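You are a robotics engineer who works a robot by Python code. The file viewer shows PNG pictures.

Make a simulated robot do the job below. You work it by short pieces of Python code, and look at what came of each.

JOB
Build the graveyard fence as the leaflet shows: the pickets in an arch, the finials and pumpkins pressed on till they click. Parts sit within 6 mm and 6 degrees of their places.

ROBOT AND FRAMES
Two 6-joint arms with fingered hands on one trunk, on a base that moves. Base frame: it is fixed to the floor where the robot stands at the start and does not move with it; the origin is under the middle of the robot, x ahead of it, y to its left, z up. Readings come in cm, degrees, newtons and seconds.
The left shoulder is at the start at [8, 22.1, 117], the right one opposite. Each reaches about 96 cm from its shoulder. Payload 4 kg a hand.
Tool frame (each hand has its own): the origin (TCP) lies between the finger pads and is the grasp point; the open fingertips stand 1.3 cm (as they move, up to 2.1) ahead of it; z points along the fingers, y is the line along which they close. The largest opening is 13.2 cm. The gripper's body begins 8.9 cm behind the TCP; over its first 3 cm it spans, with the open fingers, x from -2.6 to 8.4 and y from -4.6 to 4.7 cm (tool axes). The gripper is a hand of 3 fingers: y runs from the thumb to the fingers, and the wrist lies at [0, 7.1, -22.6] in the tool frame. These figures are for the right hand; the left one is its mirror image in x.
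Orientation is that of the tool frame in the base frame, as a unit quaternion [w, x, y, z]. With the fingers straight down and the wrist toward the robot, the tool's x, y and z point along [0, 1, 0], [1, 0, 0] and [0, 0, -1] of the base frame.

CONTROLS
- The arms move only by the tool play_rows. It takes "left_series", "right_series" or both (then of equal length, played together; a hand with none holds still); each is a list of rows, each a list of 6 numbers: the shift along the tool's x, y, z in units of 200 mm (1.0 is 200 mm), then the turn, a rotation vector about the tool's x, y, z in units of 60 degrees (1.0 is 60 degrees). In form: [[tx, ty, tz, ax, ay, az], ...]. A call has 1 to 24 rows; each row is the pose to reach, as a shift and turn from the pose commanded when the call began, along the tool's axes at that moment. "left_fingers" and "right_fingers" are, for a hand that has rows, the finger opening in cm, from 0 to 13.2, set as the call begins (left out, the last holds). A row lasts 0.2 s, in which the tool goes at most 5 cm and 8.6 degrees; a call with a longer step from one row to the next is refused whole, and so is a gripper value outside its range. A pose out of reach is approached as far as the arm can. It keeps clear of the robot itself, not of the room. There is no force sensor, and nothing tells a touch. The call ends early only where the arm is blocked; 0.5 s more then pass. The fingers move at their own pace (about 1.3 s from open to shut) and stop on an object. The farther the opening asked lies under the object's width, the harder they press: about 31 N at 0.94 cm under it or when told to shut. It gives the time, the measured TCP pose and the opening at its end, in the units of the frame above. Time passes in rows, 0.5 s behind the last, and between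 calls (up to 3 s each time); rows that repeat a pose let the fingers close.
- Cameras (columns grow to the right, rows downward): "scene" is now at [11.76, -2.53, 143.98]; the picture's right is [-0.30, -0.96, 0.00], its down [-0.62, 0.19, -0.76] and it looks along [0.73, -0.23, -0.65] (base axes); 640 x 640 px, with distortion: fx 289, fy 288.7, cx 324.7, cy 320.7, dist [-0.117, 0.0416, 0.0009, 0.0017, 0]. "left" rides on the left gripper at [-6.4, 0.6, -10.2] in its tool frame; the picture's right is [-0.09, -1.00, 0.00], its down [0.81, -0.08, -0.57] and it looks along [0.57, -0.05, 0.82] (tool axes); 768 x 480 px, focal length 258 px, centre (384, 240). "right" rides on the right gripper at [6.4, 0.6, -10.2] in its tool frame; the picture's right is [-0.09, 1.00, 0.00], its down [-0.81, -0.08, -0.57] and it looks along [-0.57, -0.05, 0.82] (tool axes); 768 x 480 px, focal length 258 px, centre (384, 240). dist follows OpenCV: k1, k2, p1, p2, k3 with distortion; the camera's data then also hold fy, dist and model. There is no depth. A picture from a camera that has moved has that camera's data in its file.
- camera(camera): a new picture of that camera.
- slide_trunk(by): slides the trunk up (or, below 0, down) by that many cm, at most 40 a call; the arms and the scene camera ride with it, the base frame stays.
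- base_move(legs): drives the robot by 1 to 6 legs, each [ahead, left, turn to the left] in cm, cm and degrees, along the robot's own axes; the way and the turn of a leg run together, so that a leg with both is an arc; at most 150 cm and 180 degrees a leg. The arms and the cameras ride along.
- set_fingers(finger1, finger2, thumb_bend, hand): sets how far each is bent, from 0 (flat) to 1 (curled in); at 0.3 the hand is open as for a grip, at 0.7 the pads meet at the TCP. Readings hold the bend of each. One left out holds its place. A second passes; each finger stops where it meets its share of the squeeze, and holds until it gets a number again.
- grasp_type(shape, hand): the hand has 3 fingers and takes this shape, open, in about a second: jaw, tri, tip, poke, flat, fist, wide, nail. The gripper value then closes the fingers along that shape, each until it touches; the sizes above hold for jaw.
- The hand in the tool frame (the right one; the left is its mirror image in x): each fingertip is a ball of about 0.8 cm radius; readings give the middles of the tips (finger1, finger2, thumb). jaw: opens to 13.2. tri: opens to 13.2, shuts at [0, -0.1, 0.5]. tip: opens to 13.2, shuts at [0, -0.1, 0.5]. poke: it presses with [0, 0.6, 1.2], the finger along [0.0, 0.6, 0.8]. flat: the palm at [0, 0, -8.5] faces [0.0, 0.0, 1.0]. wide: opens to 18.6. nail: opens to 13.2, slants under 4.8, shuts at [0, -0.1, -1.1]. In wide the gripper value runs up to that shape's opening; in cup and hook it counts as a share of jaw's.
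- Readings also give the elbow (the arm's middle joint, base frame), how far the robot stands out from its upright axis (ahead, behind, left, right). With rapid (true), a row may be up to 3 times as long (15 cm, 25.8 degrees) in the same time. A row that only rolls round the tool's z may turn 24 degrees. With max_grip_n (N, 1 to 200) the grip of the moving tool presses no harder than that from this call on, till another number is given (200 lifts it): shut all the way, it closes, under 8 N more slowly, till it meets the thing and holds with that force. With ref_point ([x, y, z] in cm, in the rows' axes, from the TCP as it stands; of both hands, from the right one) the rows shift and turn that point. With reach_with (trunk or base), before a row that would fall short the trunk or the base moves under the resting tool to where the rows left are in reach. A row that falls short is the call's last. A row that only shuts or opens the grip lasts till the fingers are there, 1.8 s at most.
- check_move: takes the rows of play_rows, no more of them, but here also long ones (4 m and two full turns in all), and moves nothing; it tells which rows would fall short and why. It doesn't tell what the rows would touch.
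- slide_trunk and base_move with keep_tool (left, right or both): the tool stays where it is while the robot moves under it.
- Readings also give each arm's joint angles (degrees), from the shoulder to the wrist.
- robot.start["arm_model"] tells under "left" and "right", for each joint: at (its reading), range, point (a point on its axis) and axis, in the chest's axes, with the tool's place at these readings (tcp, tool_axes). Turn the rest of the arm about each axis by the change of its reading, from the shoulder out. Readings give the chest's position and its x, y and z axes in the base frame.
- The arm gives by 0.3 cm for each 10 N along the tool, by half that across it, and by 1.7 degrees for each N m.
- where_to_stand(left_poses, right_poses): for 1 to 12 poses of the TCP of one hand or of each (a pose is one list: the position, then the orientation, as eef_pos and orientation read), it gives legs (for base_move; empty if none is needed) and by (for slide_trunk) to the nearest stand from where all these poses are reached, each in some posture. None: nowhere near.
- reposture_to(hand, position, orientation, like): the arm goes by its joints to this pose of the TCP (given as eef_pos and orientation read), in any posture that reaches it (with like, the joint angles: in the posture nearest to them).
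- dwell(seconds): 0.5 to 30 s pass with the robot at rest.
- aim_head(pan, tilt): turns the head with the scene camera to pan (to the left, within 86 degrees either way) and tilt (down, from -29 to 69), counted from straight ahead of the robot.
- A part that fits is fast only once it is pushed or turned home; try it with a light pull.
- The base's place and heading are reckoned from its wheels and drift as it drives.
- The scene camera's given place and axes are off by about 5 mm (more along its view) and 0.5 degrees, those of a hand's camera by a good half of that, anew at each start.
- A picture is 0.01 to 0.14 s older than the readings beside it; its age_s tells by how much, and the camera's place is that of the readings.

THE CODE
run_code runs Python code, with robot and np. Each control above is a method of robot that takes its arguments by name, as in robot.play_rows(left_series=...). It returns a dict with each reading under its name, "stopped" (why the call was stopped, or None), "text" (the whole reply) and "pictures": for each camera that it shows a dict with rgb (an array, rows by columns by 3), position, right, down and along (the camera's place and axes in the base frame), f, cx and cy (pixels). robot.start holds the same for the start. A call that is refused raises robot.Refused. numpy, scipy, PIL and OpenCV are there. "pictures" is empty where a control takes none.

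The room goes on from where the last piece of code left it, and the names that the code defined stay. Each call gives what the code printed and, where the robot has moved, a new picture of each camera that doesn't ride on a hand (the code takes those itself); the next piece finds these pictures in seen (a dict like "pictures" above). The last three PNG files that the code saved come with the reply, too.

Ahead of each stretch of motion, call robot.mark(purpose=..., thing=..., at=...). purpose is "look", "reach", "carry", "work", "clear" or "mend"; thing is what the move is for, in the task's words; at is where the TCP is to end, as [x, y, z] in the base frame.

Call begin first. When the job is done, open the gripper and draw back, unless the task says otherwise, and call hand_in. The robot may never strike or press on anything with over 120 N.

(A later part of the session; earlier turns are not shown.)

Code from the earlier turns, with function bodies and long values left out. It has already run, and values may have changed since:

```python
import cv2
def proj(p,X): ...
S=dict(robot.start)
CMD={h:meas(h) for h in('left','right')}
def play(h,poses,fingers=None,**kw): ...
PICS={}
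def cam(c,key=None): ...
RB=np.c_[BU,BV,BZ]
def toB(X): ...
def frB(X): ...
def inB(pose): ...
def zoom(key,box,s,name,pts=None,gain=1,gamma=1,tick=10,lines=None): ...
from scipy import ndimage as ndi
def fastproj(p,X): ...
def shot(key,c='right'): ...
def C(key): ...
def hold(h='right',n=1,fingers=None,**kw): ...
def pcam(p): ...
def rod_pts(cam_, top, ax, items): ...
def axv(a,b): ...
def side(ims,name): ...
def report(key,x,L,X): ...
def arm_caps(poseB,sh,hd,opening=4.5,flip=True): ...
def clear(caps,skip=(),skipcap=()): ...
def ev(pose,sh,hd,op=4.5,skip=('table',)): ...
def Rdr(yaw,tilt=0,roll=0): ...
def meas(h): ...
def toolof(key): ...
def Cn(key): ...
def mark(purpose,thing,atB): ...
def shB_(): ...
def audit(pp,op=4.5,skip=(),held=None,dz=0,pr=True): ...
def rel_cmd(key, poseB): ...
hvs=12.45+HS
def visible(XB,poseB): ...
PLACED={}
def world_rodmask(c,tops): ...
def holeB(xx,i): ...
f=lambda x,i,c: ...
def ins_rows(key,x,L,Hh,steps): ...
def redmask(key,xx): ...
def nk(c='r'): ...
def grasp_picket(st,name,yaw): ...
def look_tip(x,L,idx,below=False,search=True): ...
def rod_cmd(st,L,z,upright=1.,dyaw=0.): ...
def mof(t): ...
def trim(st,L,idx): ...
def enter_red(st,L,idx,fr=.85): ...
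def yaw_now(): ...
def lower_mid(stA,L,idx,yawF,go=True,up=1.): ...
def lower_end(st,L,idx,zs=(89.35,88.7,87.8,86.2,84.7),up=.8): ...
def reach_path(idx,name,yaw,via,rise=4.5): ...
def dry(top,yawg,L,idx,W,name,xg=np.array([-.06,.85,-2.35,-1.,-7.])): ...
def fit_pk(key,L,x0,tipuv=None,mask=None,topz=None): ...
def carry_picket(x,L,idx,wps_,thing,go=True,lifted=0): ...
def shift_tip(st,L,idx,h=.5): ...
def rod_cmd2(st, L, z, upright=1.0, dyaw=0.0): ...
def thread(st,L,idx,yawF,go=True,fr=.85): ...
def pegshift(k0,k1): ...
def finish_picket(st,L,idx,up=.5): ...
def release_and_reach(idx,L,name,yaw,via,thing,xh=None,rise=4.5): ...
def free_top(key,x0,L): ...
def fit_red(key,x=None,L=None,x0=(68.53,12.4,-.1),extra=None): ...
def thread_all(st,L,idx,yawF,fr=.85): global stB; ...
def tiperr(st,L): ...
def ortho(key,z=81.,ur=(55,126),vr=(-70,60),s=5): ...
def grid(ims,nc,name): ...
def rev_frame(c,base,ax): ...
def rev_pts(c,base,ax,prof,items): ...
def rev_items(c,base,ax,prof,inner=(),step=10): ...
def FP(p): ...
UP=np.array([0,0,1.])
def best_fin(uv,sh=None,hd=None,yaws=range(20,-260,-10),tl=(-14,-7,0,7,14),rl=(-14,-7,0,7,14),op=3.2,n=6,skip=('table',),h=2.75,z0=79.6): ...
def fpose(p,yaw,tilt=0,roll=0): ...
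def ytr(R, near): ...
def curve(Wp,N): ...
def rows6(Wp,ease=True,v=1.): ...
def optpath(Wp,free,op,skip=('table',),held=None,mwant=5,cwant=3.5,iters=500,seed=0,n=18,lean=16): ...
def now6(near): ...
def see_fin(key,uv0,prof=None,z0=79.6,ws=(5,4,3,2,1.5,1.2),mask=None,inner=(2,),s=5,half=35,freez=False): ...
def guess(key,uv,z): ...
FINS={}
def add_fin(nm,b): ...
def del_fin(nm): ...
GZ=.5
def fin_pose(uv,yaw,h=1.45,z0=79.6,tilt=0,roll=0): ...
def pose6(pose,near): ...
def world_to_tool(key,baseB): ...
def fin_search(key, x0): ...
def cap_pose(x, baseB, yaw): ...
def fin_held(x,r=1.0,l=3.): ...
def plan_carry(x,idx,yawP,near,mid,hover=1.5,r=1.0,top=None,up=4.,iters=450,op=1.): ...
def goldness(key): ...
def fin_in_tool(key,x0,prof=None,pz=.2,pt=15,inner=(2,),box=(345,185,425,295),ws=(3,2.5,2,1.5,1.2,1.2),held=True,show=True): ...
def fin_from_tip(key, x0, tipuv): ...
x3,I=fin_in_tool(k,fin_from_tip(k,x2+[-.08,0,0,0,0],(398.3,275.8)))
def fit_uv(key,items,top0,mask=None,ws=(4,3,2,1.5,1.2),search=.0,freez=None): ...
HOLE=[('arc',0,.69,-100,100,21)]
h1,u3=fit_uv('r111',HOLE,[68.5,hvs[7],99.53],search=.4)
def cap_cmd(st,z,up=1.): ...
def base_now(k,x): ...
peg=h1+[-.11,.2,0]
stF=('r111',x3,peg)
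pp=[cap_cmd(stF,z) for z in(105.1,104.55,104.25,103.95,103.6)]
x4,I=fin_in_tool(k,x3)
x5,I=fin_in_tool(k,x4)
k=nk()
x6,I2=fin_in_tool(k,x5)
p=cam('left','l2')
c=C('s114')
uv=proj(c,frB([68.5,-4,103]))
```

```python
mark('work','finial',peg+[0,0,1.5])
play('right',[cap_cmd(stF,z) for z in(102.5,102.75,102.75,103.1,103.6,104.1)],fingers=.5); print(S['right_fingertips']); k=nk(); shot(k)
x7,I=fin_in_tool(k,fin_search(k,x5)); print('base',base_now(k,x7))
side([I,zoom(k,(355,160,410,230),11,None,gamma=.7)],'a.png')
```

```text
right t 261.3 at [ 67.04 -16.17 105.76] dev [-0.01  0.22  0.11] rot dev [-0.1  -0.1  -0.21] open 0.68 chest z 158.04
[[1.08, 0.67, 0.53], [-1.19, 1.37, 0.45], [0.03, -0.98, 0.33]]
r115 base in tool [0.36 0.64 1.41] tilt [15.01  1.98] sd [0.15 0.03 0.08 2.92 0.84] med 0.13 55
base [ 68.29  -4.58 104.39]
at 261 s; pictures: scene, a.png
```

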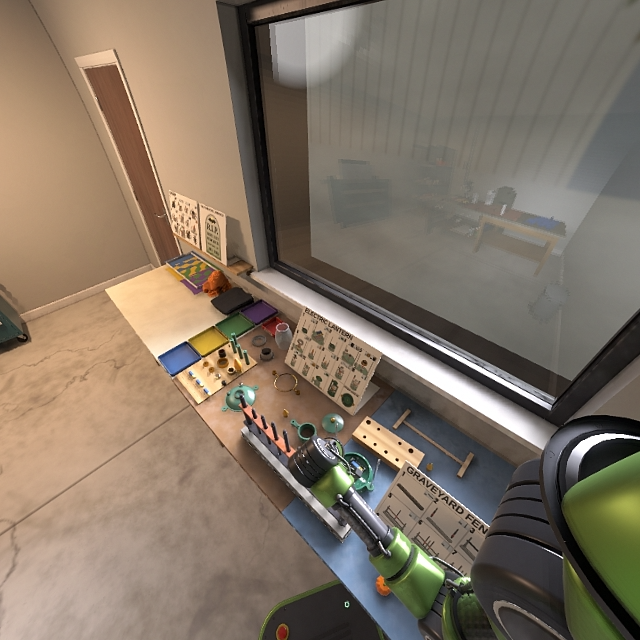

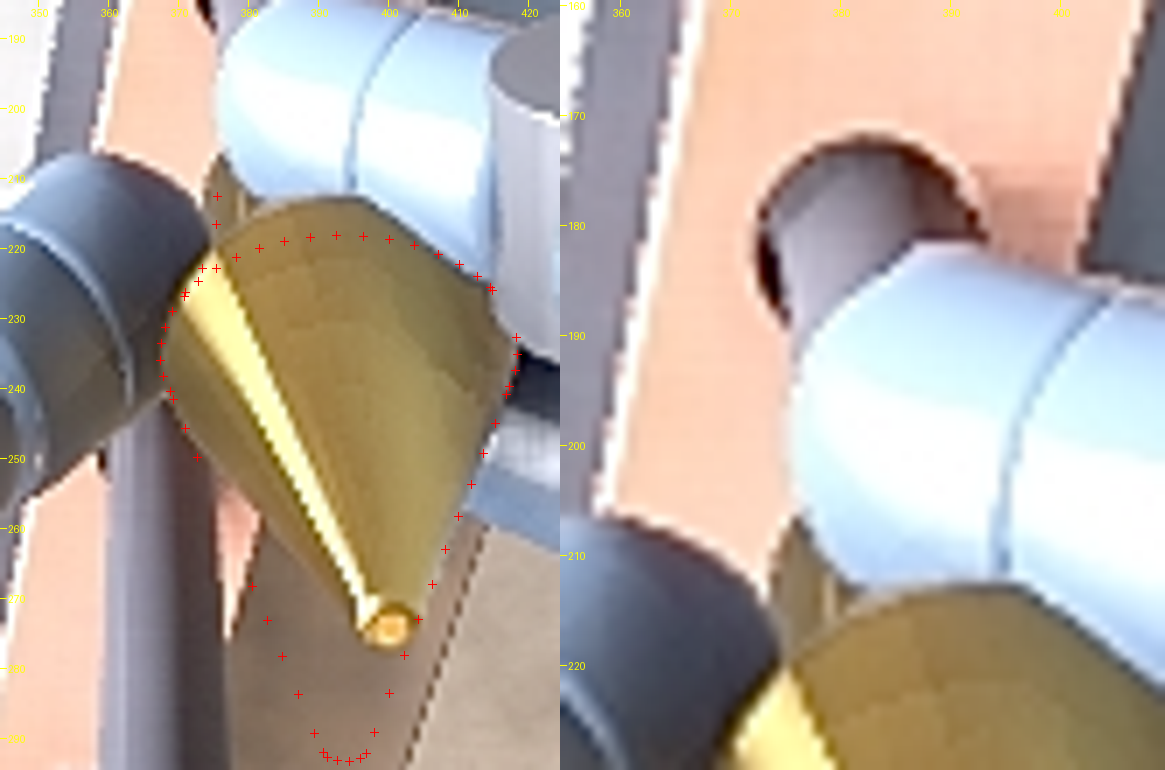

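```python
k0=k; p_,R_=cap_cmd(stF,104.5)
play('right',[(p_,R_),(p_-R_[:,1]*.15,R_),(p_-R_[:,1]*.33,R_)]); k=nk(); shot(k)
x8,I=fin_in_tool(k,fin_from_tip(k,[-.25,.45,1.6,0,-3],(400,274))); print('base',base_now(k,x8))
side([zoom(k0,(360,160,405,225),11,None,gamma=.7),zoom(k,(360,160,405,225),11,None,gamma=.7),I],'a.png')
```

```text
right t 263.3 at [ 67.33 -16.26 105.96] dev [-0.05  0.09 -0.06] rot dev [-0.11  0.06 -0.13] open 0.75 chest z 158.04
r116 base in tool [-0.35  0.4   1.5 ] tilt [-4.16 -2.59] sd [0.04 0.01 0.05 0.48 0.26] med 0.14 56
base [ 68.68  -3.91 104.58]
at 263 s; pictures: scene, a.png
```

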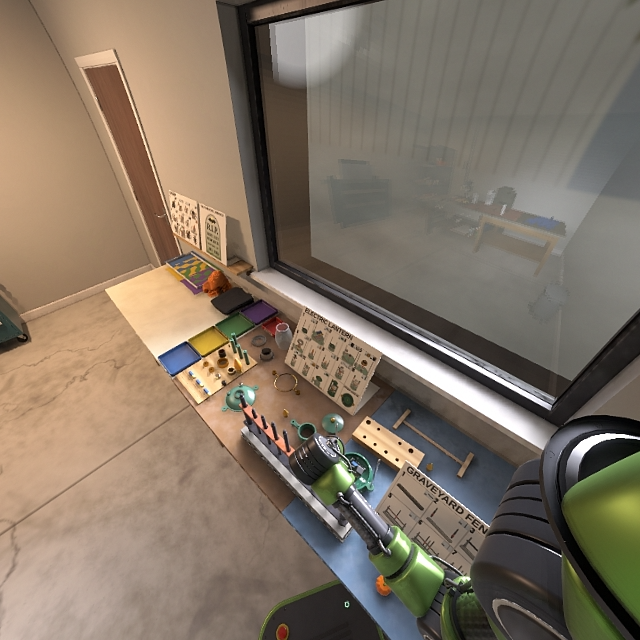

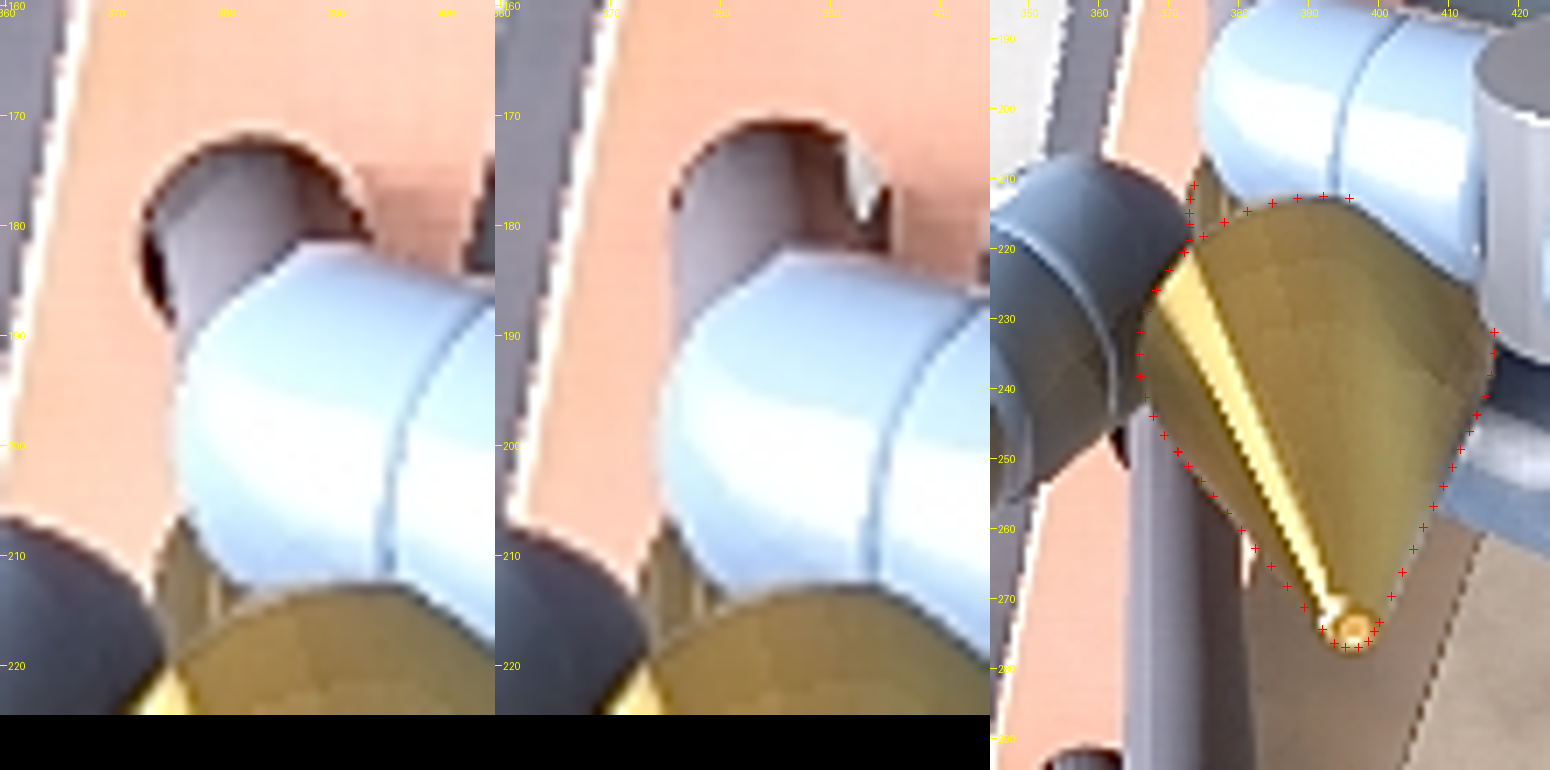

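```python
stG=(k,x8,np.array([68.5,-4.05,104.15]))
play('right',[cap_cmd(stG,z,0) for z in(104.1,103.4,102.95,102.75)]); k=nk(); shot(k); x9,I=fin_in_tool(k,x8); print('base',base_now(k,x9))
GX_=-.2; GY=.3
def fin_pose(uv,yaw,h=1.45,z0=79.6,tilt=0,roll=0):
    R=Rdr(yaw,tilt,roll); return np.array([uv[0],uv[1],z0+h])-R@np.array([GX_,GY,GZ]),R
def plan_reach(nm,ori,near,mid,idx,pre=6.5,dori=(8,0,0),iters=400,op=3.2,up=5.2):
    c6=now6(near); e6=np.r_[fin_pose(FINS[nm][:2],ori[0],tilt=ori[1],roll=ori[2])[0]+[0,0,pre],np.array(ori)+dori]
    Wp=[c6,c6+[0,0,up,0,0,0]]+mid+[e6]; sk=('table','plate','F%d'%idx,'f%d'%idx,'t%d'%idx)
    Wp=optpath(Wp,list(range(2,len(Wp)-1)),op,skip=sk,iters=iters,cwant=3.)
    pp=rows6(Wp); m,w=audit(pp,op,skip=sk,pr=False); m2,w2=audit(pp[3:],op,skip=('table','plate'),pr=False); return pp,m,min(w,w2)
add_fin('7',[68.5,hvs[7],102.9])
for o in ((-130,12,-4),(-140,8,-3),(-145,8,0),(-135,9,-4)):
    P=fin_pose(FINS['G'][:2],o[0],tilt=o[1],roll=o[2]); print(o,ev(P,*shB_(),3.2,('table','fG','tG','plate')),[ev((P[0]+[0,0,z],P[1]),*shB_(),3.2,('table','fG','tG','plate'))[0] for z in(3,6)])
```

```text
right t 264.7 at [ 67.19 -16.51 104.49] dev [ 0.01 -0.05  0.3 ] rot dev [-0.11  0.06 -0.13] open 0.75 chest z 158.04
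r117 base in tool [-0.35  0.41  1.38] tilt [-4.53 -2.6 ] sd [0.04 0.01 0.05 0.59 0.28] med 0.26 57
base [ 68.52  -4.21 103.09]
(-130, 12, -4) (6.4, (2.4, 'leaf', 'fore2')) [3.0, -3.1]
(-140, 8, -3) (9.4, (2.0, 'leaf', 'fore2')) [2.3, -3.8]
(-145, 8, 0) (8.7, (1.9, 'leaf', 'fore2')) [1.5, -4.5]
(-135, 9, -4) (10.1, (2.1, 'leaf', 'fore2')) [2.9, -3.1]
at 265 s; pictures: scene
```

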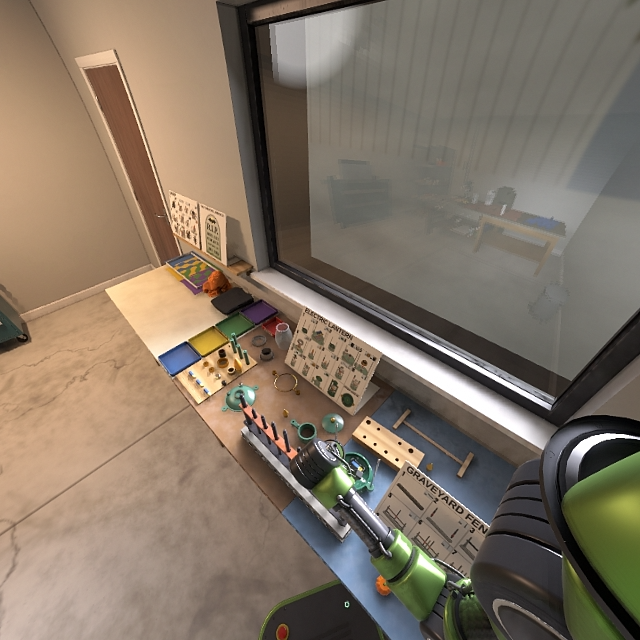

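```python
def pre_ori(nm,ori,pre=6.5,op=3.2):
    g=fin_pose(FINS[nm][:2],ori[0],tilt=ori[1],roll=ori[2])[0]; best=(1e9,); sh,hd=shB_()
    for dy in (-24,-16,-8,0,8,16,24):
        for dt in (-8,-4,0,4):
            for dr in (-4,0,4):
                o=np.array(ori)+[dy,dt,dr]; c=0
                for f in (1,.5):
                    m,cl=ev((g+[0,0,pre*f],Rdr(*(np.array(ori)*(1-f)+o*f))),sh,hd,op,('table','plate','f'+nm,'t'+nm)); c+=.15*max(0,5-m)**2+.6*max(0,2.8-cl[0])**2
                c+=.01*abs(dy)+.03*np.hypot(dt,dr)
                if c<best[0]: best=(c,o)
    print('pre',best); return best[1]
def plan_reach(nm,ori,near,mid,idx,pre=6.5,iters=400,op=3.2,up=5.2):
    c6=now6(near); e6=np.r_[fin_pose(FINS[nm][:2],ori[0],tilt=ori[1],roll=ori[2])[0]+[0,0,pre],pre_ori(nm,ori,pre)]
    Wp=[c6,c6+[0,0,up,0,0,0]]+mid+[e6]; sk=('table','plate','F%d'%idx,'f%d'%idx,'t%d'%idx)
    Wp=optpath(Wp,list(range(2,len(Wp)-1)),op,skip=sk,iters=iters,cwant=3.)
    pp=rows6(Wp); m,w=audit(pp,op,skip=sk,pr=False); m2,w2=audit(pp[3:],op,skip=('table','plate'),pr=False); return pp,m,min(w,w2)
nm='G'; ori=(-135,9,-4)
pp,m,w=plan_reach(nm,ori,18,[[74,-5,112,10,0,0],[88.5,-17.4,111.4,-31,-4,-3],[96,-26.7,101,-72,-1,-6]],7)
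```

```text
pre (np.float64(0.7097056274847712), array([-111,    5,   -8]))
cost 9.23 iters 399
[[  69.    -4.2  104.2   17.9   -3.7   -3. ]
 [  69.    -4.2  109.4   17.9   -3.7   -3. ]
 [  73.9   -7.4  109.9    3.4   -2.9   -4.7]
 [  88.   -17.1  111.5  -28.8   -0.6   -7.9]
 [  97.1  -25.8   97.4  -70.2    2.1   -8.2]
 [  94.3  -30.7   88.1 -111.     5.    -8. ]]
rows 22 min margin 4.8 worst (2.5, 'tG', 'f2c')
rows 19 min margin 4.8 worst (2.4, 't7', 'f2c')
at 265 s; pictures: none, as the robot has not moved
```

```python
SEAT={}
def let_go(idx,thing='finial',op=3.0):
    mark('clear',thing,inB(CMD['right'])[0]+[0,0,6]); hold(fingers=op); k=nk(); shot(k)
    b,I=see_fin(k,[68.5,hvs[idx]],z0=PLACED[idx][2]-1.2,freez=True,ws=(7,5,3,2,1.5,1.2),half=50,s=4); SEAT[idx]=(k,b); return I
def go_fin(pp,nm):
    mark('reach','finial',FINS[nm]+[0,0,2]); play('right',pp,fingers=3.2); k=nk(); shot(k)
    b,I=see_fin(k,FINS[nm]); FINS[nm]=b; return k,I
I=let_go(7); k,I2=go_fin(pp,nm); side([I,I2],'a.png')
```

```text
right t 266.4 at [ 67.13 -16.39 104.36] dev [-0.05  0.06  0.17] rot dev [-0.27  0.05 -0.21] open 3.11 chest z 158.04
r118 at [ 68.41  -4.14 103.01] sd [0.01 0.02 0.04] med 0.19
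right t 271.5 at [ 87.21 -47.09  88.14] dev [-0.1  -0.03  0.04] rot dev [ 0.08  0.01 -0.36] open 3.23 chest z 157.98
r119 at [ 94.64 -30.58  79.6 ] sd [0.01 0.01] med 0.20
at 272 s; pictures: scene, a.png
```

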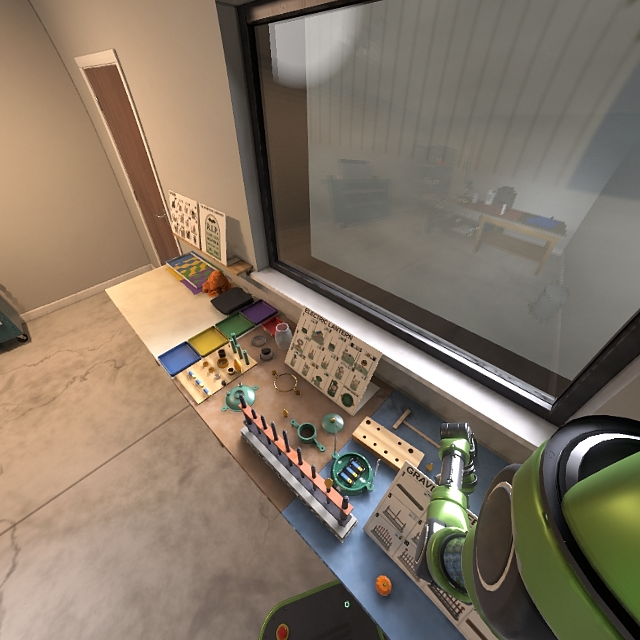

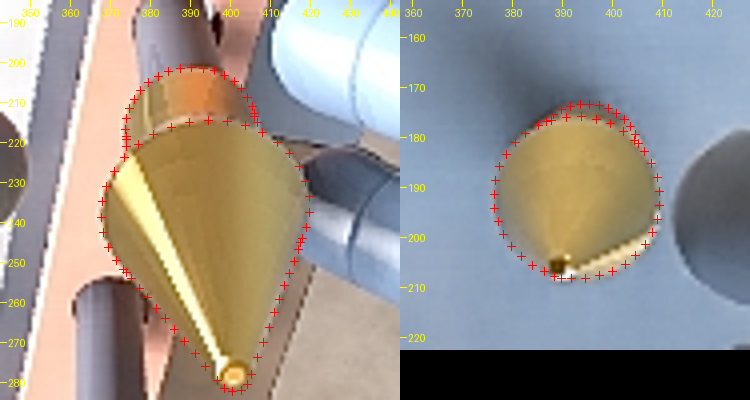

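```python
def grasp_fin(k,nm,ori,h=1.55,cmin=1.3):
    gp=fin_pose(FINS[nm][:2],ori[0],tilt=ori[1],roll=ori[2],h=h); g6=pose6(inB(rel_cmd(k,gp)),ori[0]); c6=now6(ori[0])
    m6=g6*.5+c6*.5; m6[:2]=g6[:2]; pp=rows6([c6,m6,g6],v=.75)
    m,w=audit(pp,3.2,skip=('table','plate','f'+nm,'t'+nm),pr=False); assert m>2.5 and w[0]>cmin
    play('right',pp); k=nk(); shot(k); x0=world_to_tool(k,FINS[nm]); x,I=fin_in_tool(k,x0,pt=.3,ws=(6,5,3,2,1.5,1.2))
    a=axv(*x[3:]); c=x[:3]+a*(GZ-x[2])/a[2]; print('axis at the fingertips',c[:2])
    if abs(c[0]-GX_)>.35 or abs(c[1]-GY)>.45: return None,[I]
    hold(fingers=0,max_grip_n=7); print(S['right_fingertips']); k=nk(); shot(k); del_fin(nm)
    x1,I2=fin_in_tool(k,fin_search(k,x)); return x1,[I,I2]
x1,ims=grasp_fin(k,nm,ori); side(ims,'a.png'); idx=6
if x1 is not None: pp,m,w=plan_carry(x1,idx,18,ori[0],[[95.5,-29.5,89,-108,5,-8],[97,-26,98,-74,1.2,-7],[87.7,-16.4,112,-26.5,0.3,-4]],iters=400,up=2.5)
```

```text
rows 6 min margin 4.6 worst (1.9, 'leaf', 'fore2')
right t 273.3 at [ 87.24 -47.03  81.76] dev [-0.13  0.07  0.05] rot dev [0.13 0.15 0.11] open 3.26 chest z 157.98
r120 base in tool [-0.33  0.43  2.08] tilt [-4.6   8.92] sd [0.03 0.01 0.05 0.41 0.26] med 0.25 85
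axis at the fingertips [-0.2   0.18]
right t 274.9 at [ 87.4  -47.21  81.81] dev [ 0.03 -0.1   0.1 ] rot dev [0.19 0.25 0.11] open 1.14 chest z 157.98
[[1.2, 1.19, 0.48], [-1.17, 1.43, 0.53], [-0.04, -1.12, 0.3]]
r121 base in tool [-0.33  0.37  1.89] tilt [-1.27 -0.87] sd [0.03 0.02 0.06 0.5  0.27] med 0.19 70
cost 10.35 iters 399
[[  94.4  -30.7   81.7 -134.8    9.1   -3.8]
 [  94.4  -30.7   84.2 -134.8    9.1   -3.8]
 [  98.1  -29.7   85.3 -128.5    4.6   -4.9]
 [  98.1  -24.    92.3  -94.2    3.9   -5. ]
 [  88.4   -9.5  107.9  -27.2    3.5   -5.4]
 [  70.2    1.2  109.7   12.8   -0.3   -1.9]
 [  69.     1.3  110.    18.    -0.9   -1.3]]
0 [ 94.38 -30.72  83.88] m 4 D 67.4 [  45.   54.  -21. -111.  -31.] [(2.4, 'leaf', 'fore2'), (5.9, 'tC', 'f1a')]
1 [ 97.55 -29.96  85.07] m 6 D 67.3 [  46.   54.  -23. -109.  -37.] [(3.4, 'leaf', 'fore1'), (4.7, 'tC', 'f1b')]
2 [ 98.07 -28.89  86.19] m 6 D 66.4 [  44.   58.  -25. -109.  -42.] [(3.8, 'leaf', 'fore1'), (4.4, 'tC', 'f2b')]
3 [ 98.09 -27.82  87.51] m 5 D 65.2 [  42.   63.  -28. -110.  -47.] [(4.3, 'leaf', 'fore1'), (4.5, 'tC', 'f2b')]
4 [ 98.1  -26.7   88.93] m 5 D 64.0 [  39.   67.  -31. -110.  -53.] [(4.8, 'leaf', 'fore1'), (4.9, 'tC', 'f2c')]
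5 [ 98.1  -25.53  90.42] m 5 D 62.7 [  36.   71.  -34. -110.  -58.] [(5.2, 'leaf', 'cam'), (5.4, 'tC', 'f2c')]
6 [ 98.1  -24.3   91.92] m 5 D 61.5 [  34.   75.  -36. -110.  -64.] [(4.2, 'leaf', 'cam'), (6.5, 'tC', 'f2c')]
7 [ 98.02 -23.01  93.49] m 5 D 60.1 [  31.   79.  -38. -110.  -70.] [(3.4, 'leaf', 'cam'), (7.7, 'tC', 'part')]
8 [ 97.67 -21.66  95.28] m 6 D 58.6 [  29.   84.  -40. -109.  -75.] [(3.0, 'leaf', 'cam'), (9.5, 'tC', 'part')]
9 [ 97.07 -20.25  97.2 ] m 6 D 56.8 [  26.   88.  -42. -109.  -81.] [(3.1, 'leaf', 'cam'), (11.3, 'lanR', 'cam')]
10 [ 96.26 -18.8   99.2 ] m 6 D 54.9 [  23.   93.  -44. -109.  -87.] [(3.5, 'leaf', 'cam'), (9.9, 'lanR', 'f1a')]
11 [ 95.25 -17.3  101.17] m 6 D 53.1 [  20.   97.  -45. -109.  -92.] [(4.6, 'leaf', 'f1a'), (8.1, 'lanR', 'f1a')]
12 [ 94.09 -15.76 103.04] m 6 D 51.3 [  16.  102.  -46. -109.  -97.] [(4.0, 'leaf', 'f1b'), (6.7, 'lanR', 'f1a')]
13 [ 92.78 -14.18 104.74] m 6 D 49.6 [  13.  105.  -46. -109. -102.] [(3.5, 'leaf', 'f1b'), (5.7, 'lanR', 'f1b')]
14 [ 91.36 -12.58 106.17] m 7 D 48.2 [   9.  108.  -47. -108. -106.] [(3.5, 'leaf', 'f1c'), (4.5, 'lanR', 'f1b')]
15 [ 89.85 -10.95 107.26] m 7 D 47.0 [   5.  111.  -47. -108. -110.] [(4.0, 'lanR', 'f1b'), (4.0, 'leaf', 'f1c')]
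16 [ 88.28  -9.29 107.94] m 9 D 46.2 [   2.  113.  -46. -106. -113.] [(3.3, 'lanR', 'f1c'), (5.4, 'leaf', 'f1c')]
17 [ 85.93  -7.29 108.34] m 9 D 45.5 [  -3.  114.  -46. -106. -115.] [(2.9, 'lanR', 'f1c'), (7.5, 'leaf', 'thc')]
18 [ 82.64  -4.97 108.64] m 10 D 45.0 [  -9.  115.  -45. -105. -115.] [(4.7, 'lanR', 'f1c'), (8.6, 'lanL', 'f2c')]
19 [ 78.89  -2.65 108.89] m 10 D 44.7 [ -16.  116.  -44. -105. -115.] [(6.0, 't7', 'f1b'), (6.5, 'f7', 'f1b')]
20 [ 75.16  -0.63 109.13] m 10 D 44.5 [ -22.  116.  -43. -105. -116.] [(3.6, 't7', 'f1b'), (4.6, 'f7', 'f1c')]
21 [ 71.95   0.76 109.4 ] m 11 D 44.2 [ -26.  117.  -41. -104. -117.] [(2.9, 't7', 'f1c'), (3.5, 'f7', 'f1c')]
22 [ 69.73   1.25 109.76] m 13 D 43.4 [ -29.  118.  -39. -102. -120.] [(2.8, 't7', 'f1c'), (3.4, 'F5', 'f2c')]
23 [ 69.     1.3  109.99] m 14 D 42.9 [ -30.  119.  -38. -101. -121.] [(2.9, 't7', 'f1c'), (3.6, 'F5', 'f2c')]
rows 24 min margin 4.1 worst (2.4, 'leaf', 'fore2')
at 275 s; pictures: scene, a.png
```

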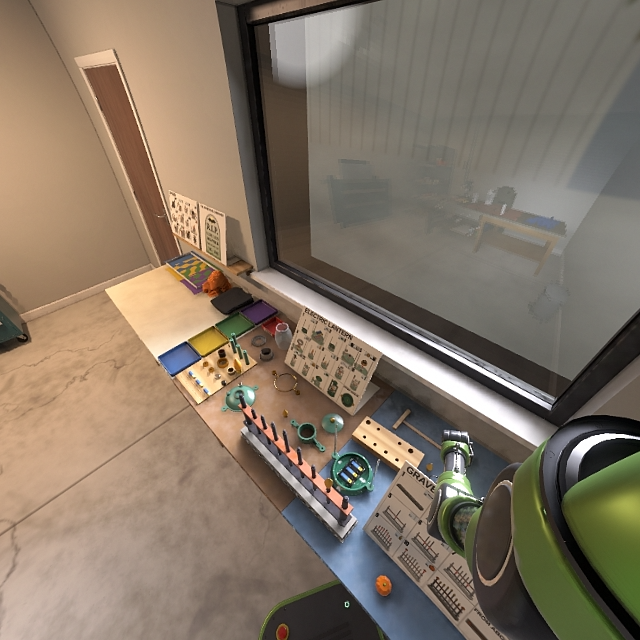

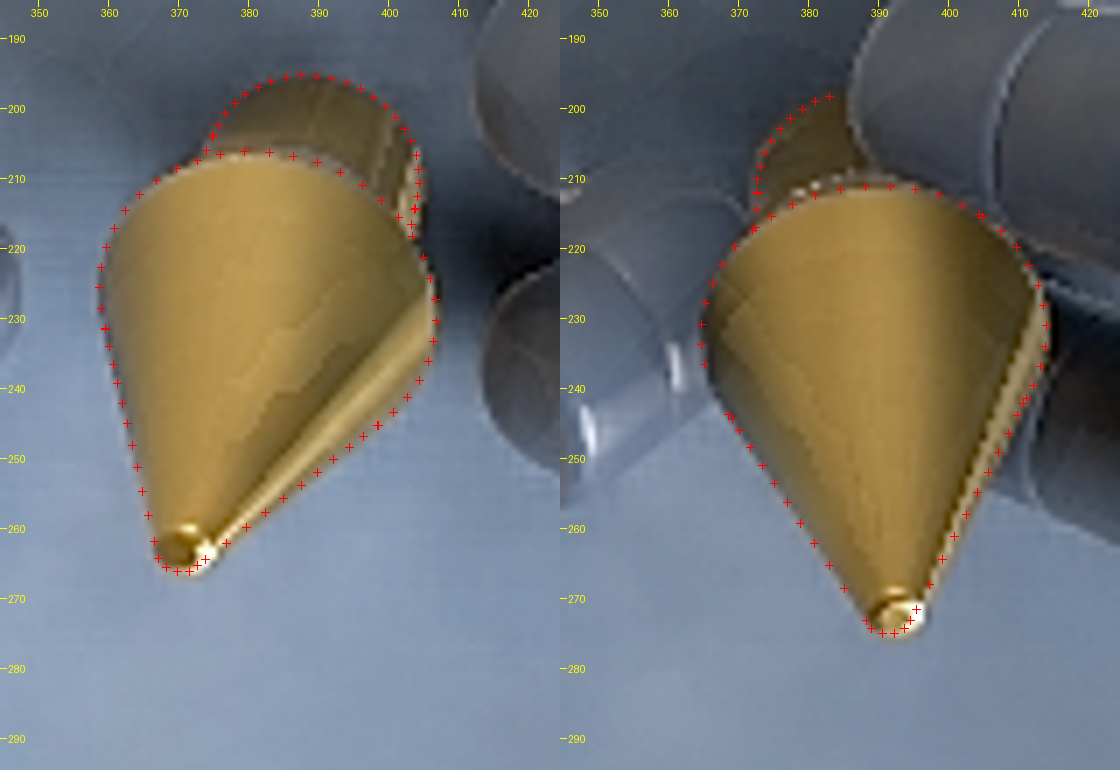

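```python
def handmask(key):
    rgb=PICS[key]['rgb'].astype(float); m=np.zeros((480,768),np.uint8)
    return m
def see_peg(key,x,idx,fx=384):
    # picket's hole, and the part of its shoulder and shaft that shows beside the finger
    m=np.zeros((480,768),np.uint8); cv2.ellipse(m,(fx+18,198),(20,19),0,0,360,1,-1); m[178:300,fx+14:]=1; m[204:300,:]=1
    h,u1=fit_uv(key,HOLE,[68.5,hvs[idx],99.53],search=.35,mask=m); return h,u1,m
def carry_fin(pp,x1,idx):
    mark('carry','finial',PLACED[idx]+[0,0,.7]); play('right',pp); print(S['right_fingertips']); k=nk(); shot(k)
    x,I=fin_in_tool(k,x1,ws=(4,3,2.5,2,1.5,1.2)); h,u1,m=see_peg(k,x,idx); report(k,x,0,frB([h[0],h[1],PLACED[idx][2]]))
    return (k,x,h),[I,zoom(k,(360,140,410,220),10,None,gamma=.8,pts=u1,tick=5)]
st,ims=carry_fin(pp,x1,idx); side(ims,'a.png')
```

```text
right t 280.2 at [ 68.02 -11.1  110.13] dev [-0.1  -0.04  0.14] rot dev [-0.2  -0.21 -0.27] open 0.94 chest z 157.93
[[1.24, 1.12, 0.5], [-1.13, 1.37, 0.42], [0.01, -1.19, 0.41]]
r122 base in tool [-0.5   0.22  1.85] tilt [-4.83 -1.64] sd [0.03 0.02 0.05 0.57 0.28] med 0.23 70
r122 [68.4   1.46] sd [0.02 0.02] med 0.12
tip [ 68.45   1.77 108.13] hole [ 68.4    1.46 106.6 ] tip-hole [0.04 0.31 1.53] lean of foot u,v deg [-0.1   3.64]
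at 280 s; pictures: scene, a.png
```

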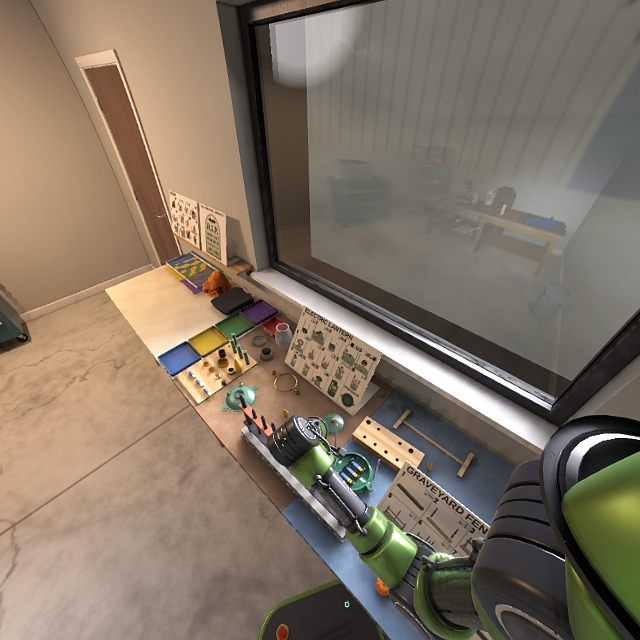

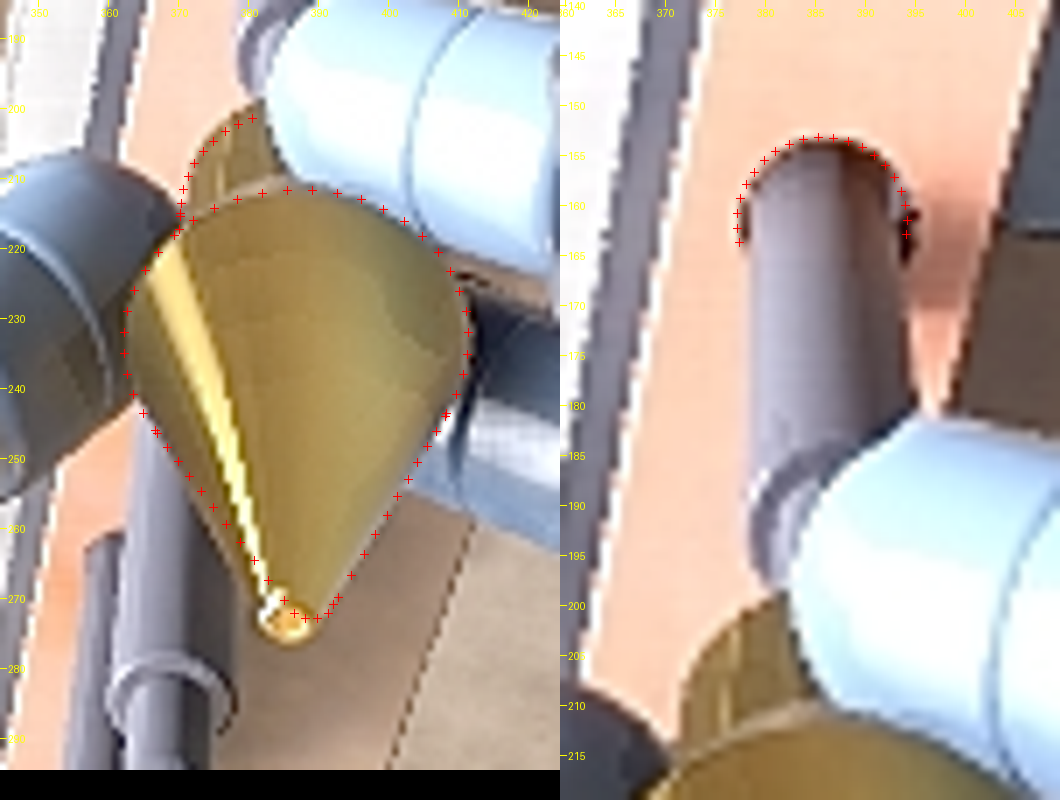

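```python
def fin_tip_px(key):
    g,gr=goldness(key); rgb=PICS[key]['rgb'].astype(float)
    m=((g>.075)&(gr>.62))|((rgb[...,0]>235)&(rgb[...,1]>215)&(rgb[...,2]<rgb[...,1]-8)); m[:215]=0; m[295:]=0; m[:,:350]=0; m[:,430:]=0
    lab,n=ndi.label(ndi.binary_opening(m,np.ones((2,2)))); j=np.bincount(lab[225:250,378:402].ravel())[1:].argmax()+1; yy,xx=np.nonzero(ndi.binary_fill_holes(lab==j))
    d=(yy-232)+.25*(xx-387)*np.sign((xx[yy>yy.max()-6]-387).mean()); s=d>d.max()-6
    return np.array([xx[s].mean(),yy[s].mean()])
def fin_fit(key,x0):
    t=fin_tip_px(key); x=fin_from_tip(key,x0,t); print('tip px',t)
    return fin_in_tool(key,x,ws=(3,2.5,2,1.5,1.2,1.2))
def finger_mask(key):
    rgb=PICS[key]['rgb'].astype(float); row=rgb[194:201,366:400].mean(0)
    b=(row[:,2]-row[:,0]>10)&(row[:,1]>row[:,0]+6); fx=366+(np.argmax(b) if b.any() else 16)
    m=np.zeros((480,768),np.uint8); cv2.ellipse(m,(int(fx+17),198),(19,18),0,0,360,1,-1); m[178:300,fx+13:]=1; m[199:300,:]=1; return m,fx
SHO=[('arc',1.22,.6,-90,90,25),('sil',1.4,4.,.6,1,12),('sil',1.4,4.,.6,-1,12)]
def see_peg(key,x,idx):
    m,fx=finger_mask(key); h,u1=fit_uv(key,HOLE,[68.5,hvs[idx],99.53],search=.35,mask=m)
    t,u2=fit_uv(key,SHO,[h[0]-.08,h[1]+.18,PLACED[idx][2]],mask=m,ws=(3,2,1.5,1.2)); print('fx',fx,'top-hole',t-h)
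    u2=u2[m[u2[:,1].round().astype(int),u2[:,0].round().astype(int)]==0]; return t,np.vstack([u1,u2])
k=st[0]; x,I=fin_fit(k,x1); t,uv=see_peg(k,x,idx); report(k,x,0,frB(t))
side([I,zoom(k,(360,140,410,220),10,None,gamma=.8,pts=uv,tick=5)],'a.png')
```

```text
tip px [385.23 275.21]
r122 base in tool [-0.32  0.31  1.8 ] tilt [-1.5   0.58] sd [0.03 0.01 0.05 0.47 0.28] med 0.17 70
r122 [68.4   1.46] sd [0.02 0.02] med 0.12
r122 [68.3   1.64] sd [0.01 0.02] med 0.21
fx 383 top-hole [-0.1   0.18  7.07]
tip [ 68.41   1.57 108.18] hole [ 68.3    1.64 106.6 ] tip-hole [ 0.12 -0.07  1.58] lean of foot u,v deg [-1.19 -0.2 ]
at 280 s; pictures: a.png
```

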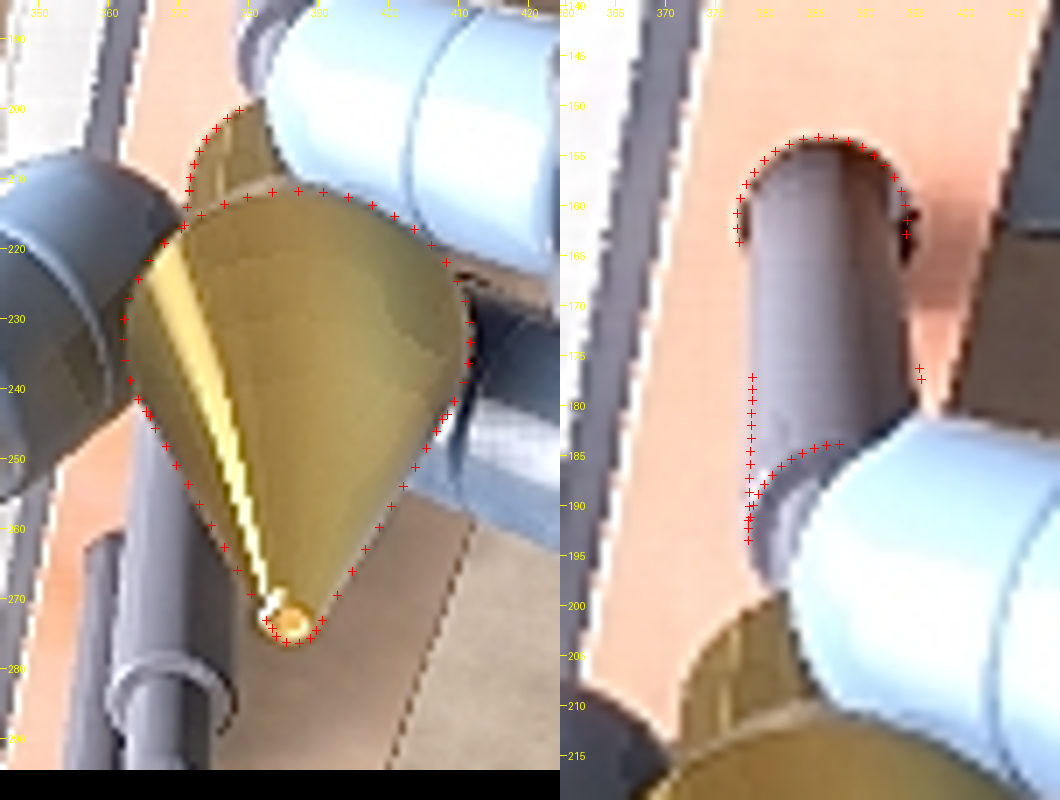

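```python
def put_on(stF,idx,thing='finial',grip=15,over=.8,peg=1.2,fit=None):
    fit=fit or fin_fit; zt=stF[2][2]; seat=zt-peg+.05
    play('right',[cap_cmd(stF,z) for z in(zt+.85,zt+.35,zt+.05,zt-.25,zt-.55)]); dz=meas('right')[0][2]-CMD['right'][0][2]
    k=nk(); shot(k); x,I=fit(k,stF[1]); b=base_now(k,x); print('base',b,'dz %.2f'%dz)
    if b[2]>zt-.22: return False,x,[I]
    mark('work',thing,[stF[2][0],stF[2][1],seat+1.7])
    play('right',[cap_cmd(stF,z) for z in(seat+.25,seat-.1,seat-over*.55,seat-over,seat-over)],fingers=0,max_grip_n=grip); print(S['right_fingertips'])
    k=nk(); shot(k); x,I2=fit(k,x); print('pressed: base',base_now(k,x))
    return True,x,[I,I2]
def pull(stF,x,idx,lift=1.5,peg=1.2,grip=7):
    seat=stF[2][2]-peg+.05; s=stF[1][2]-x[2]
    play('right',[cap_cmd(stF,z-s) for z in(seat-.1,seat+.35,seat+lift*.65,seat+lift)],max_grip_n=grip); k=nk(); shot(k); print(S['right_fingertips'])
    return k,zoom(k,(360,150,410,225),10,None,gamma=.8,tick=5)
stF=(k,x,t+[.03,0,0]); ok,x2,ims=put_on(stF,idx)
if ok: k2,I=pull(stF,x2,idx); ims.append(I)
side(ims,'a.png')
```

```text
right t 281.5 at [ 67.92 -11.06 107.99] dev [-0.09 -0.08  0.13] rot dev [ 0.04 -0.13 -0.1 ] open 0.94 chest z 157.93
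tip px [385.27 274.87]
r123 base in tool [-0.32  0.32  1.8 ] tilt [-1.48  0.67] sd [0.03 0.01 0.05 0.48 0.28] med 0.19 70
base [ 68.58   1.54 106.14] dz 0.13
right t 282.5 at [ 67.98 -10.88 107.22] dev [-0.03  0.1   0.76] rot dev [ 0.29 -0.19 -0.26] open 0.94 chest z 157.94
[[1.19, 1.01, 0.41], [-1.2, 1.2, 0.35], [-0.05, -1.02, 0.2]]
tip px [389.18 278.13]
r124 base in tool [-0.31  0.35  1.53] tilt [-2.24 -0.12] sd [0.03 0.02 0.05 0.57 0.32] med 0.23 70
pressed: base [ 68.39   1.53 105.65]
right t 283.8 at [ 67.91 -11.   108.62] dev [-0.09 -0.02  0.13] rot dev [-0.04 -0.05 -0.26] open 0.84 chest z 157.96
[[1.17, 1.1, 0.53], [-1.13, 1.24, 0.54], [0.04, -1.11, 0.34]]
at 284 s; pictures: scene, a.png
```

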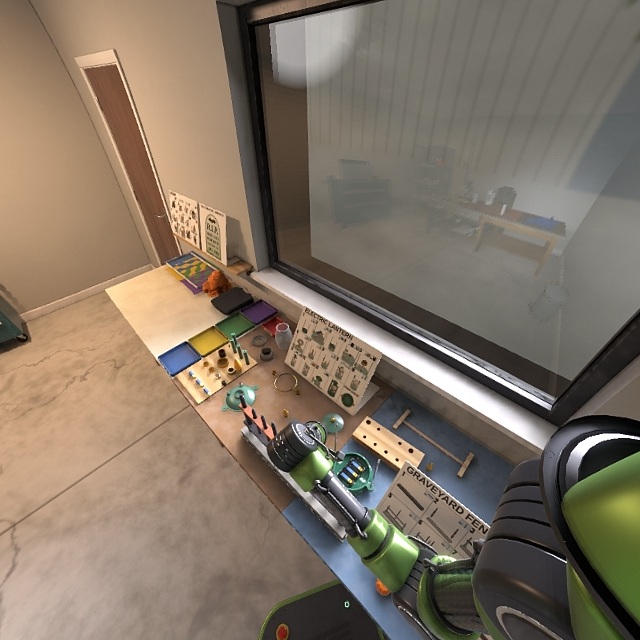

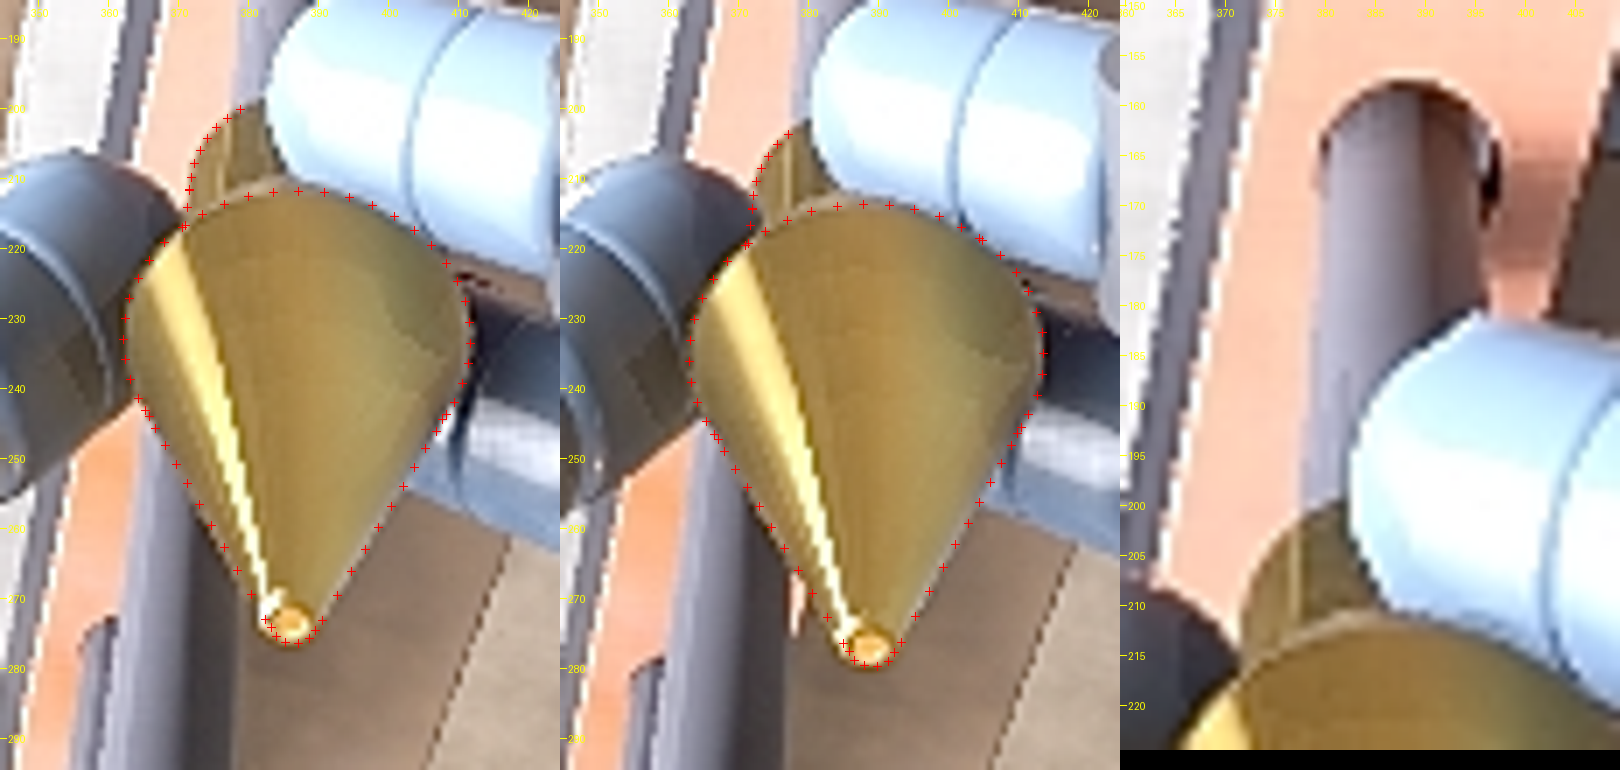

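```python
def pull_check(k2,x2,stF,idx):
    x3,I=fin_fit(k2,x2); b=base_now(k2,x3); print('lifted base',b,'over the seat by %.2f'%(b[2]-stF[2][2]+1.2)); c=pcam(Cn(k2))
    arc=fastproj(c,rod_pts(c,frB([b[0],b[1],stF[2][2]]),UP,[('arc',1.22,.6,-110,110,40)])[0])
    return x3,[zoom(k2,(370,183,395,210),26,None,gamma=1.,tick=5),zoom(k2,(370,183,395,210),26,None,gamma=1.,tick=5,lines=[arc])]
x3,ims=pull_check(k2,x2,stF,idx); side(ims,'a.png')
```

```text
tip px [388.4  275.12]
r125 base in tool [-0.32  0.33  1.73] tilt [-2.05  0.05] sd [0.03 0.01 0.05 0.51 0.3 ] med 0.20 67
lifted base [ 68.38   1.53 106.88] over the seat by 1.48
at 284 s; pictures: a.png
```

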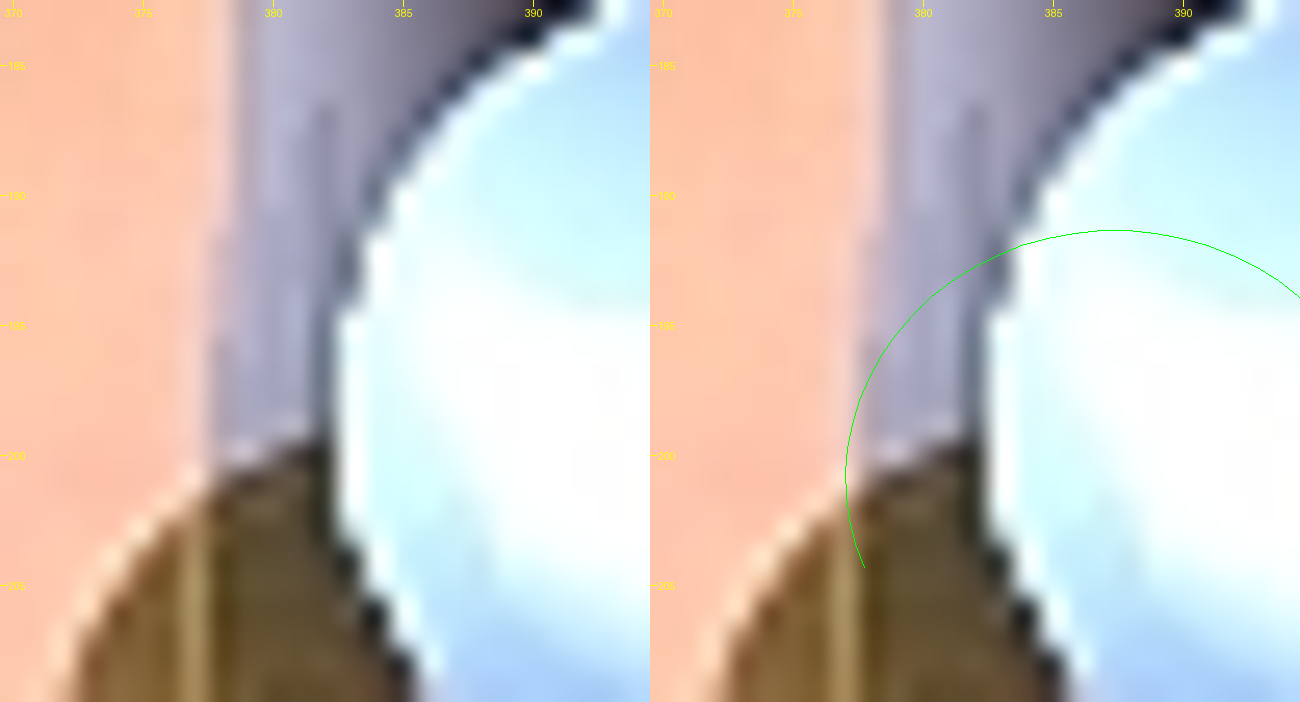

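```python
def set_back(stF,x,idx,peg=1.2):
    seat=stF[2][2]-peg+.05; s=stF[1][2]-x[2]
    play('right',[cap_cmd(stF,z-s) for z in(seat+.9,seat+.25,seat-.2)]); add_fin(str(idx),[68.5,hvs[idx],seat])
set_back(stF,x3,idx)
for n_,os_ in (('E',((-135,5,-4),(-125,6,-7),(-145,6,-3),(-115,5,-9))),('F',((-135,9,-4),(-125,9,-7),(-115,10,-9),(-145,9,-3),(-150,12,-3)))):
  for o in os_:
    P=fin_pose(FINS[n_][:2],o[0],tilt=o[1],roll=o[2],h=1.55); print(n_,o,ev(P,*shB_(),3.2,('table','f'+n_,'t'+n_,'plate')),[ev((P[0]+[0,0,z],P[1]),*shB_(),3.2,('table','fG','tG','plate'))[0] for z in(3,6)])
nm='E'; ori=(-125,6,-7)
pp,m,w=plan_reach(nm,ori,18,[[75,-2,112,8,-2,-4],[89,-16,111,-30,-1,-7],[98,-32,99,-75,2,-8]],idx)
```

```text
right t 284.9 at [ 67.9  -10.94 107.25] dev [-0.1   0.04  0.26] rot dev [-0.04 -0.05 -0.26] open 0.88 chest z 157.97
E (-135, 5, -4) (12.0, (2.5, 'leaf', 'fore1')) [15.6, 10.4]
E (-125, 6, -7) (10.8, (2.5, 'leaf', 'fore1')) [18.5, 13.5]
E (-145, 6, -3) (8.4, (3.0, 'leaf', 'fore1')) [11.9, 6.2]
E (-115, 5, -9) (13.1, (2.4, 'leaf', 'fore1')) [22.7, 17.9]
F (-135, 9, -4) (8.2, (2.5, 'leaf', 'fore2')) [20.0, 15.7]
F (-125, 9, -7) (9.2, (2.2, 'leaf', 'fore2')) [21.0, 19.8]
F (-115, 10, -9) (10.6, (1.6, 'leaf', 'fore2')) [22.5, 24.0]
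F (-145, 9, -3) (4.9, (3.0, 'fE', 'f1b')) [16.5, 11.4]
F (-150, 12, -3) (-1.7, (3.2, 'fE', 'f1b')) [9.8, 8.2]
pre (np.float64(0.0), array([-125,    6,   -7]))
cost 10.66 iters 399
[[  68.9    1.4  107.    18.     0.3   -1.4]
 [  68.9    1.4  112.2   18.     0.3   -1.4]
 [  75.4   -4.   111.1    2.7   -0.7   -2.6]
 [  89.   -16.9  111.   -33.4   -0.1   -3.8]
 [  96.1  -33.9   99.8  -87.7    3.3   -5.5]
 [  96.6  -48.    88.1 -125.     6.    -7. ]]
rows 25 min margin 5.2 worst (2.4, 'tE', 'f2c')
rows 22 min margin 5.2 worst (2.4, 'tE', 'f2c')
at 285 s; pictures: scene
```

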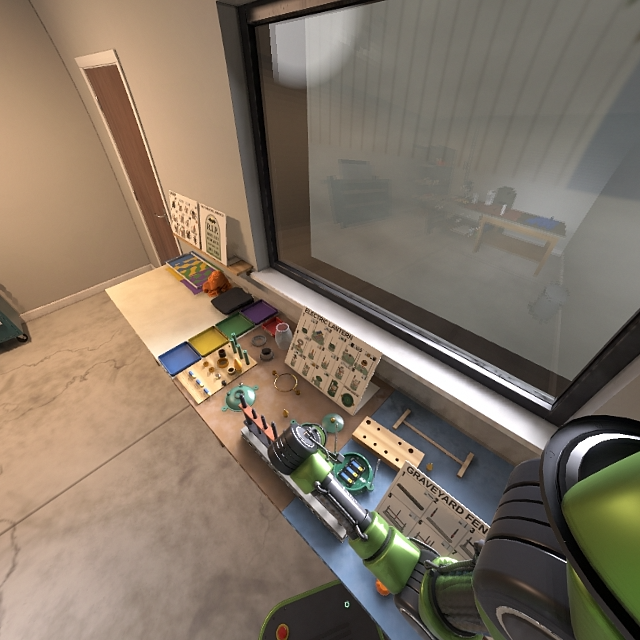

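```python
def dense(pp,n=4):
    al=[CMD['right']]+pp; return [(a[0]+(b[0]-a[0])*f,b[1]) for a,b in zip(al[:-1],al[1:]) for f in np.arange(1,n+1)/n]
def leave_ok(pp,idx):
    sh,hd=shB_(); o=[]
    for P in dense(pp[:5])[4:]:
        caps,q,D=arm_caps(inB(P),sh,hd,3.0); o.append(min(c[0] for c in clear(caps,('table',)) if c[1] in('f%d'%idx,'t%d'%idx)))
    print('leaving',o); return min(o)>.25
assert leave_ok(pp,idx)
I=let_go(idx); k,I2=go_fin(pp,nm); side([I,I2],'a.png')
```

```text
leaving [0.9, 0.9, 1.0, 1.3, 0.8, 0.4, 0.2, 0.2, 0.5, 1.4, 2.4, 3.3, 3.8, 4.5, 5.3, 6.1]
Traceback (most recent call last):
  File "code167", line 8, in <module>
    assert leave_ok(pp,idx)
           ~~~~~~~~^^^^^^^^
AssertionError
at 285 s; pictures: none, as the robot has not moved
```

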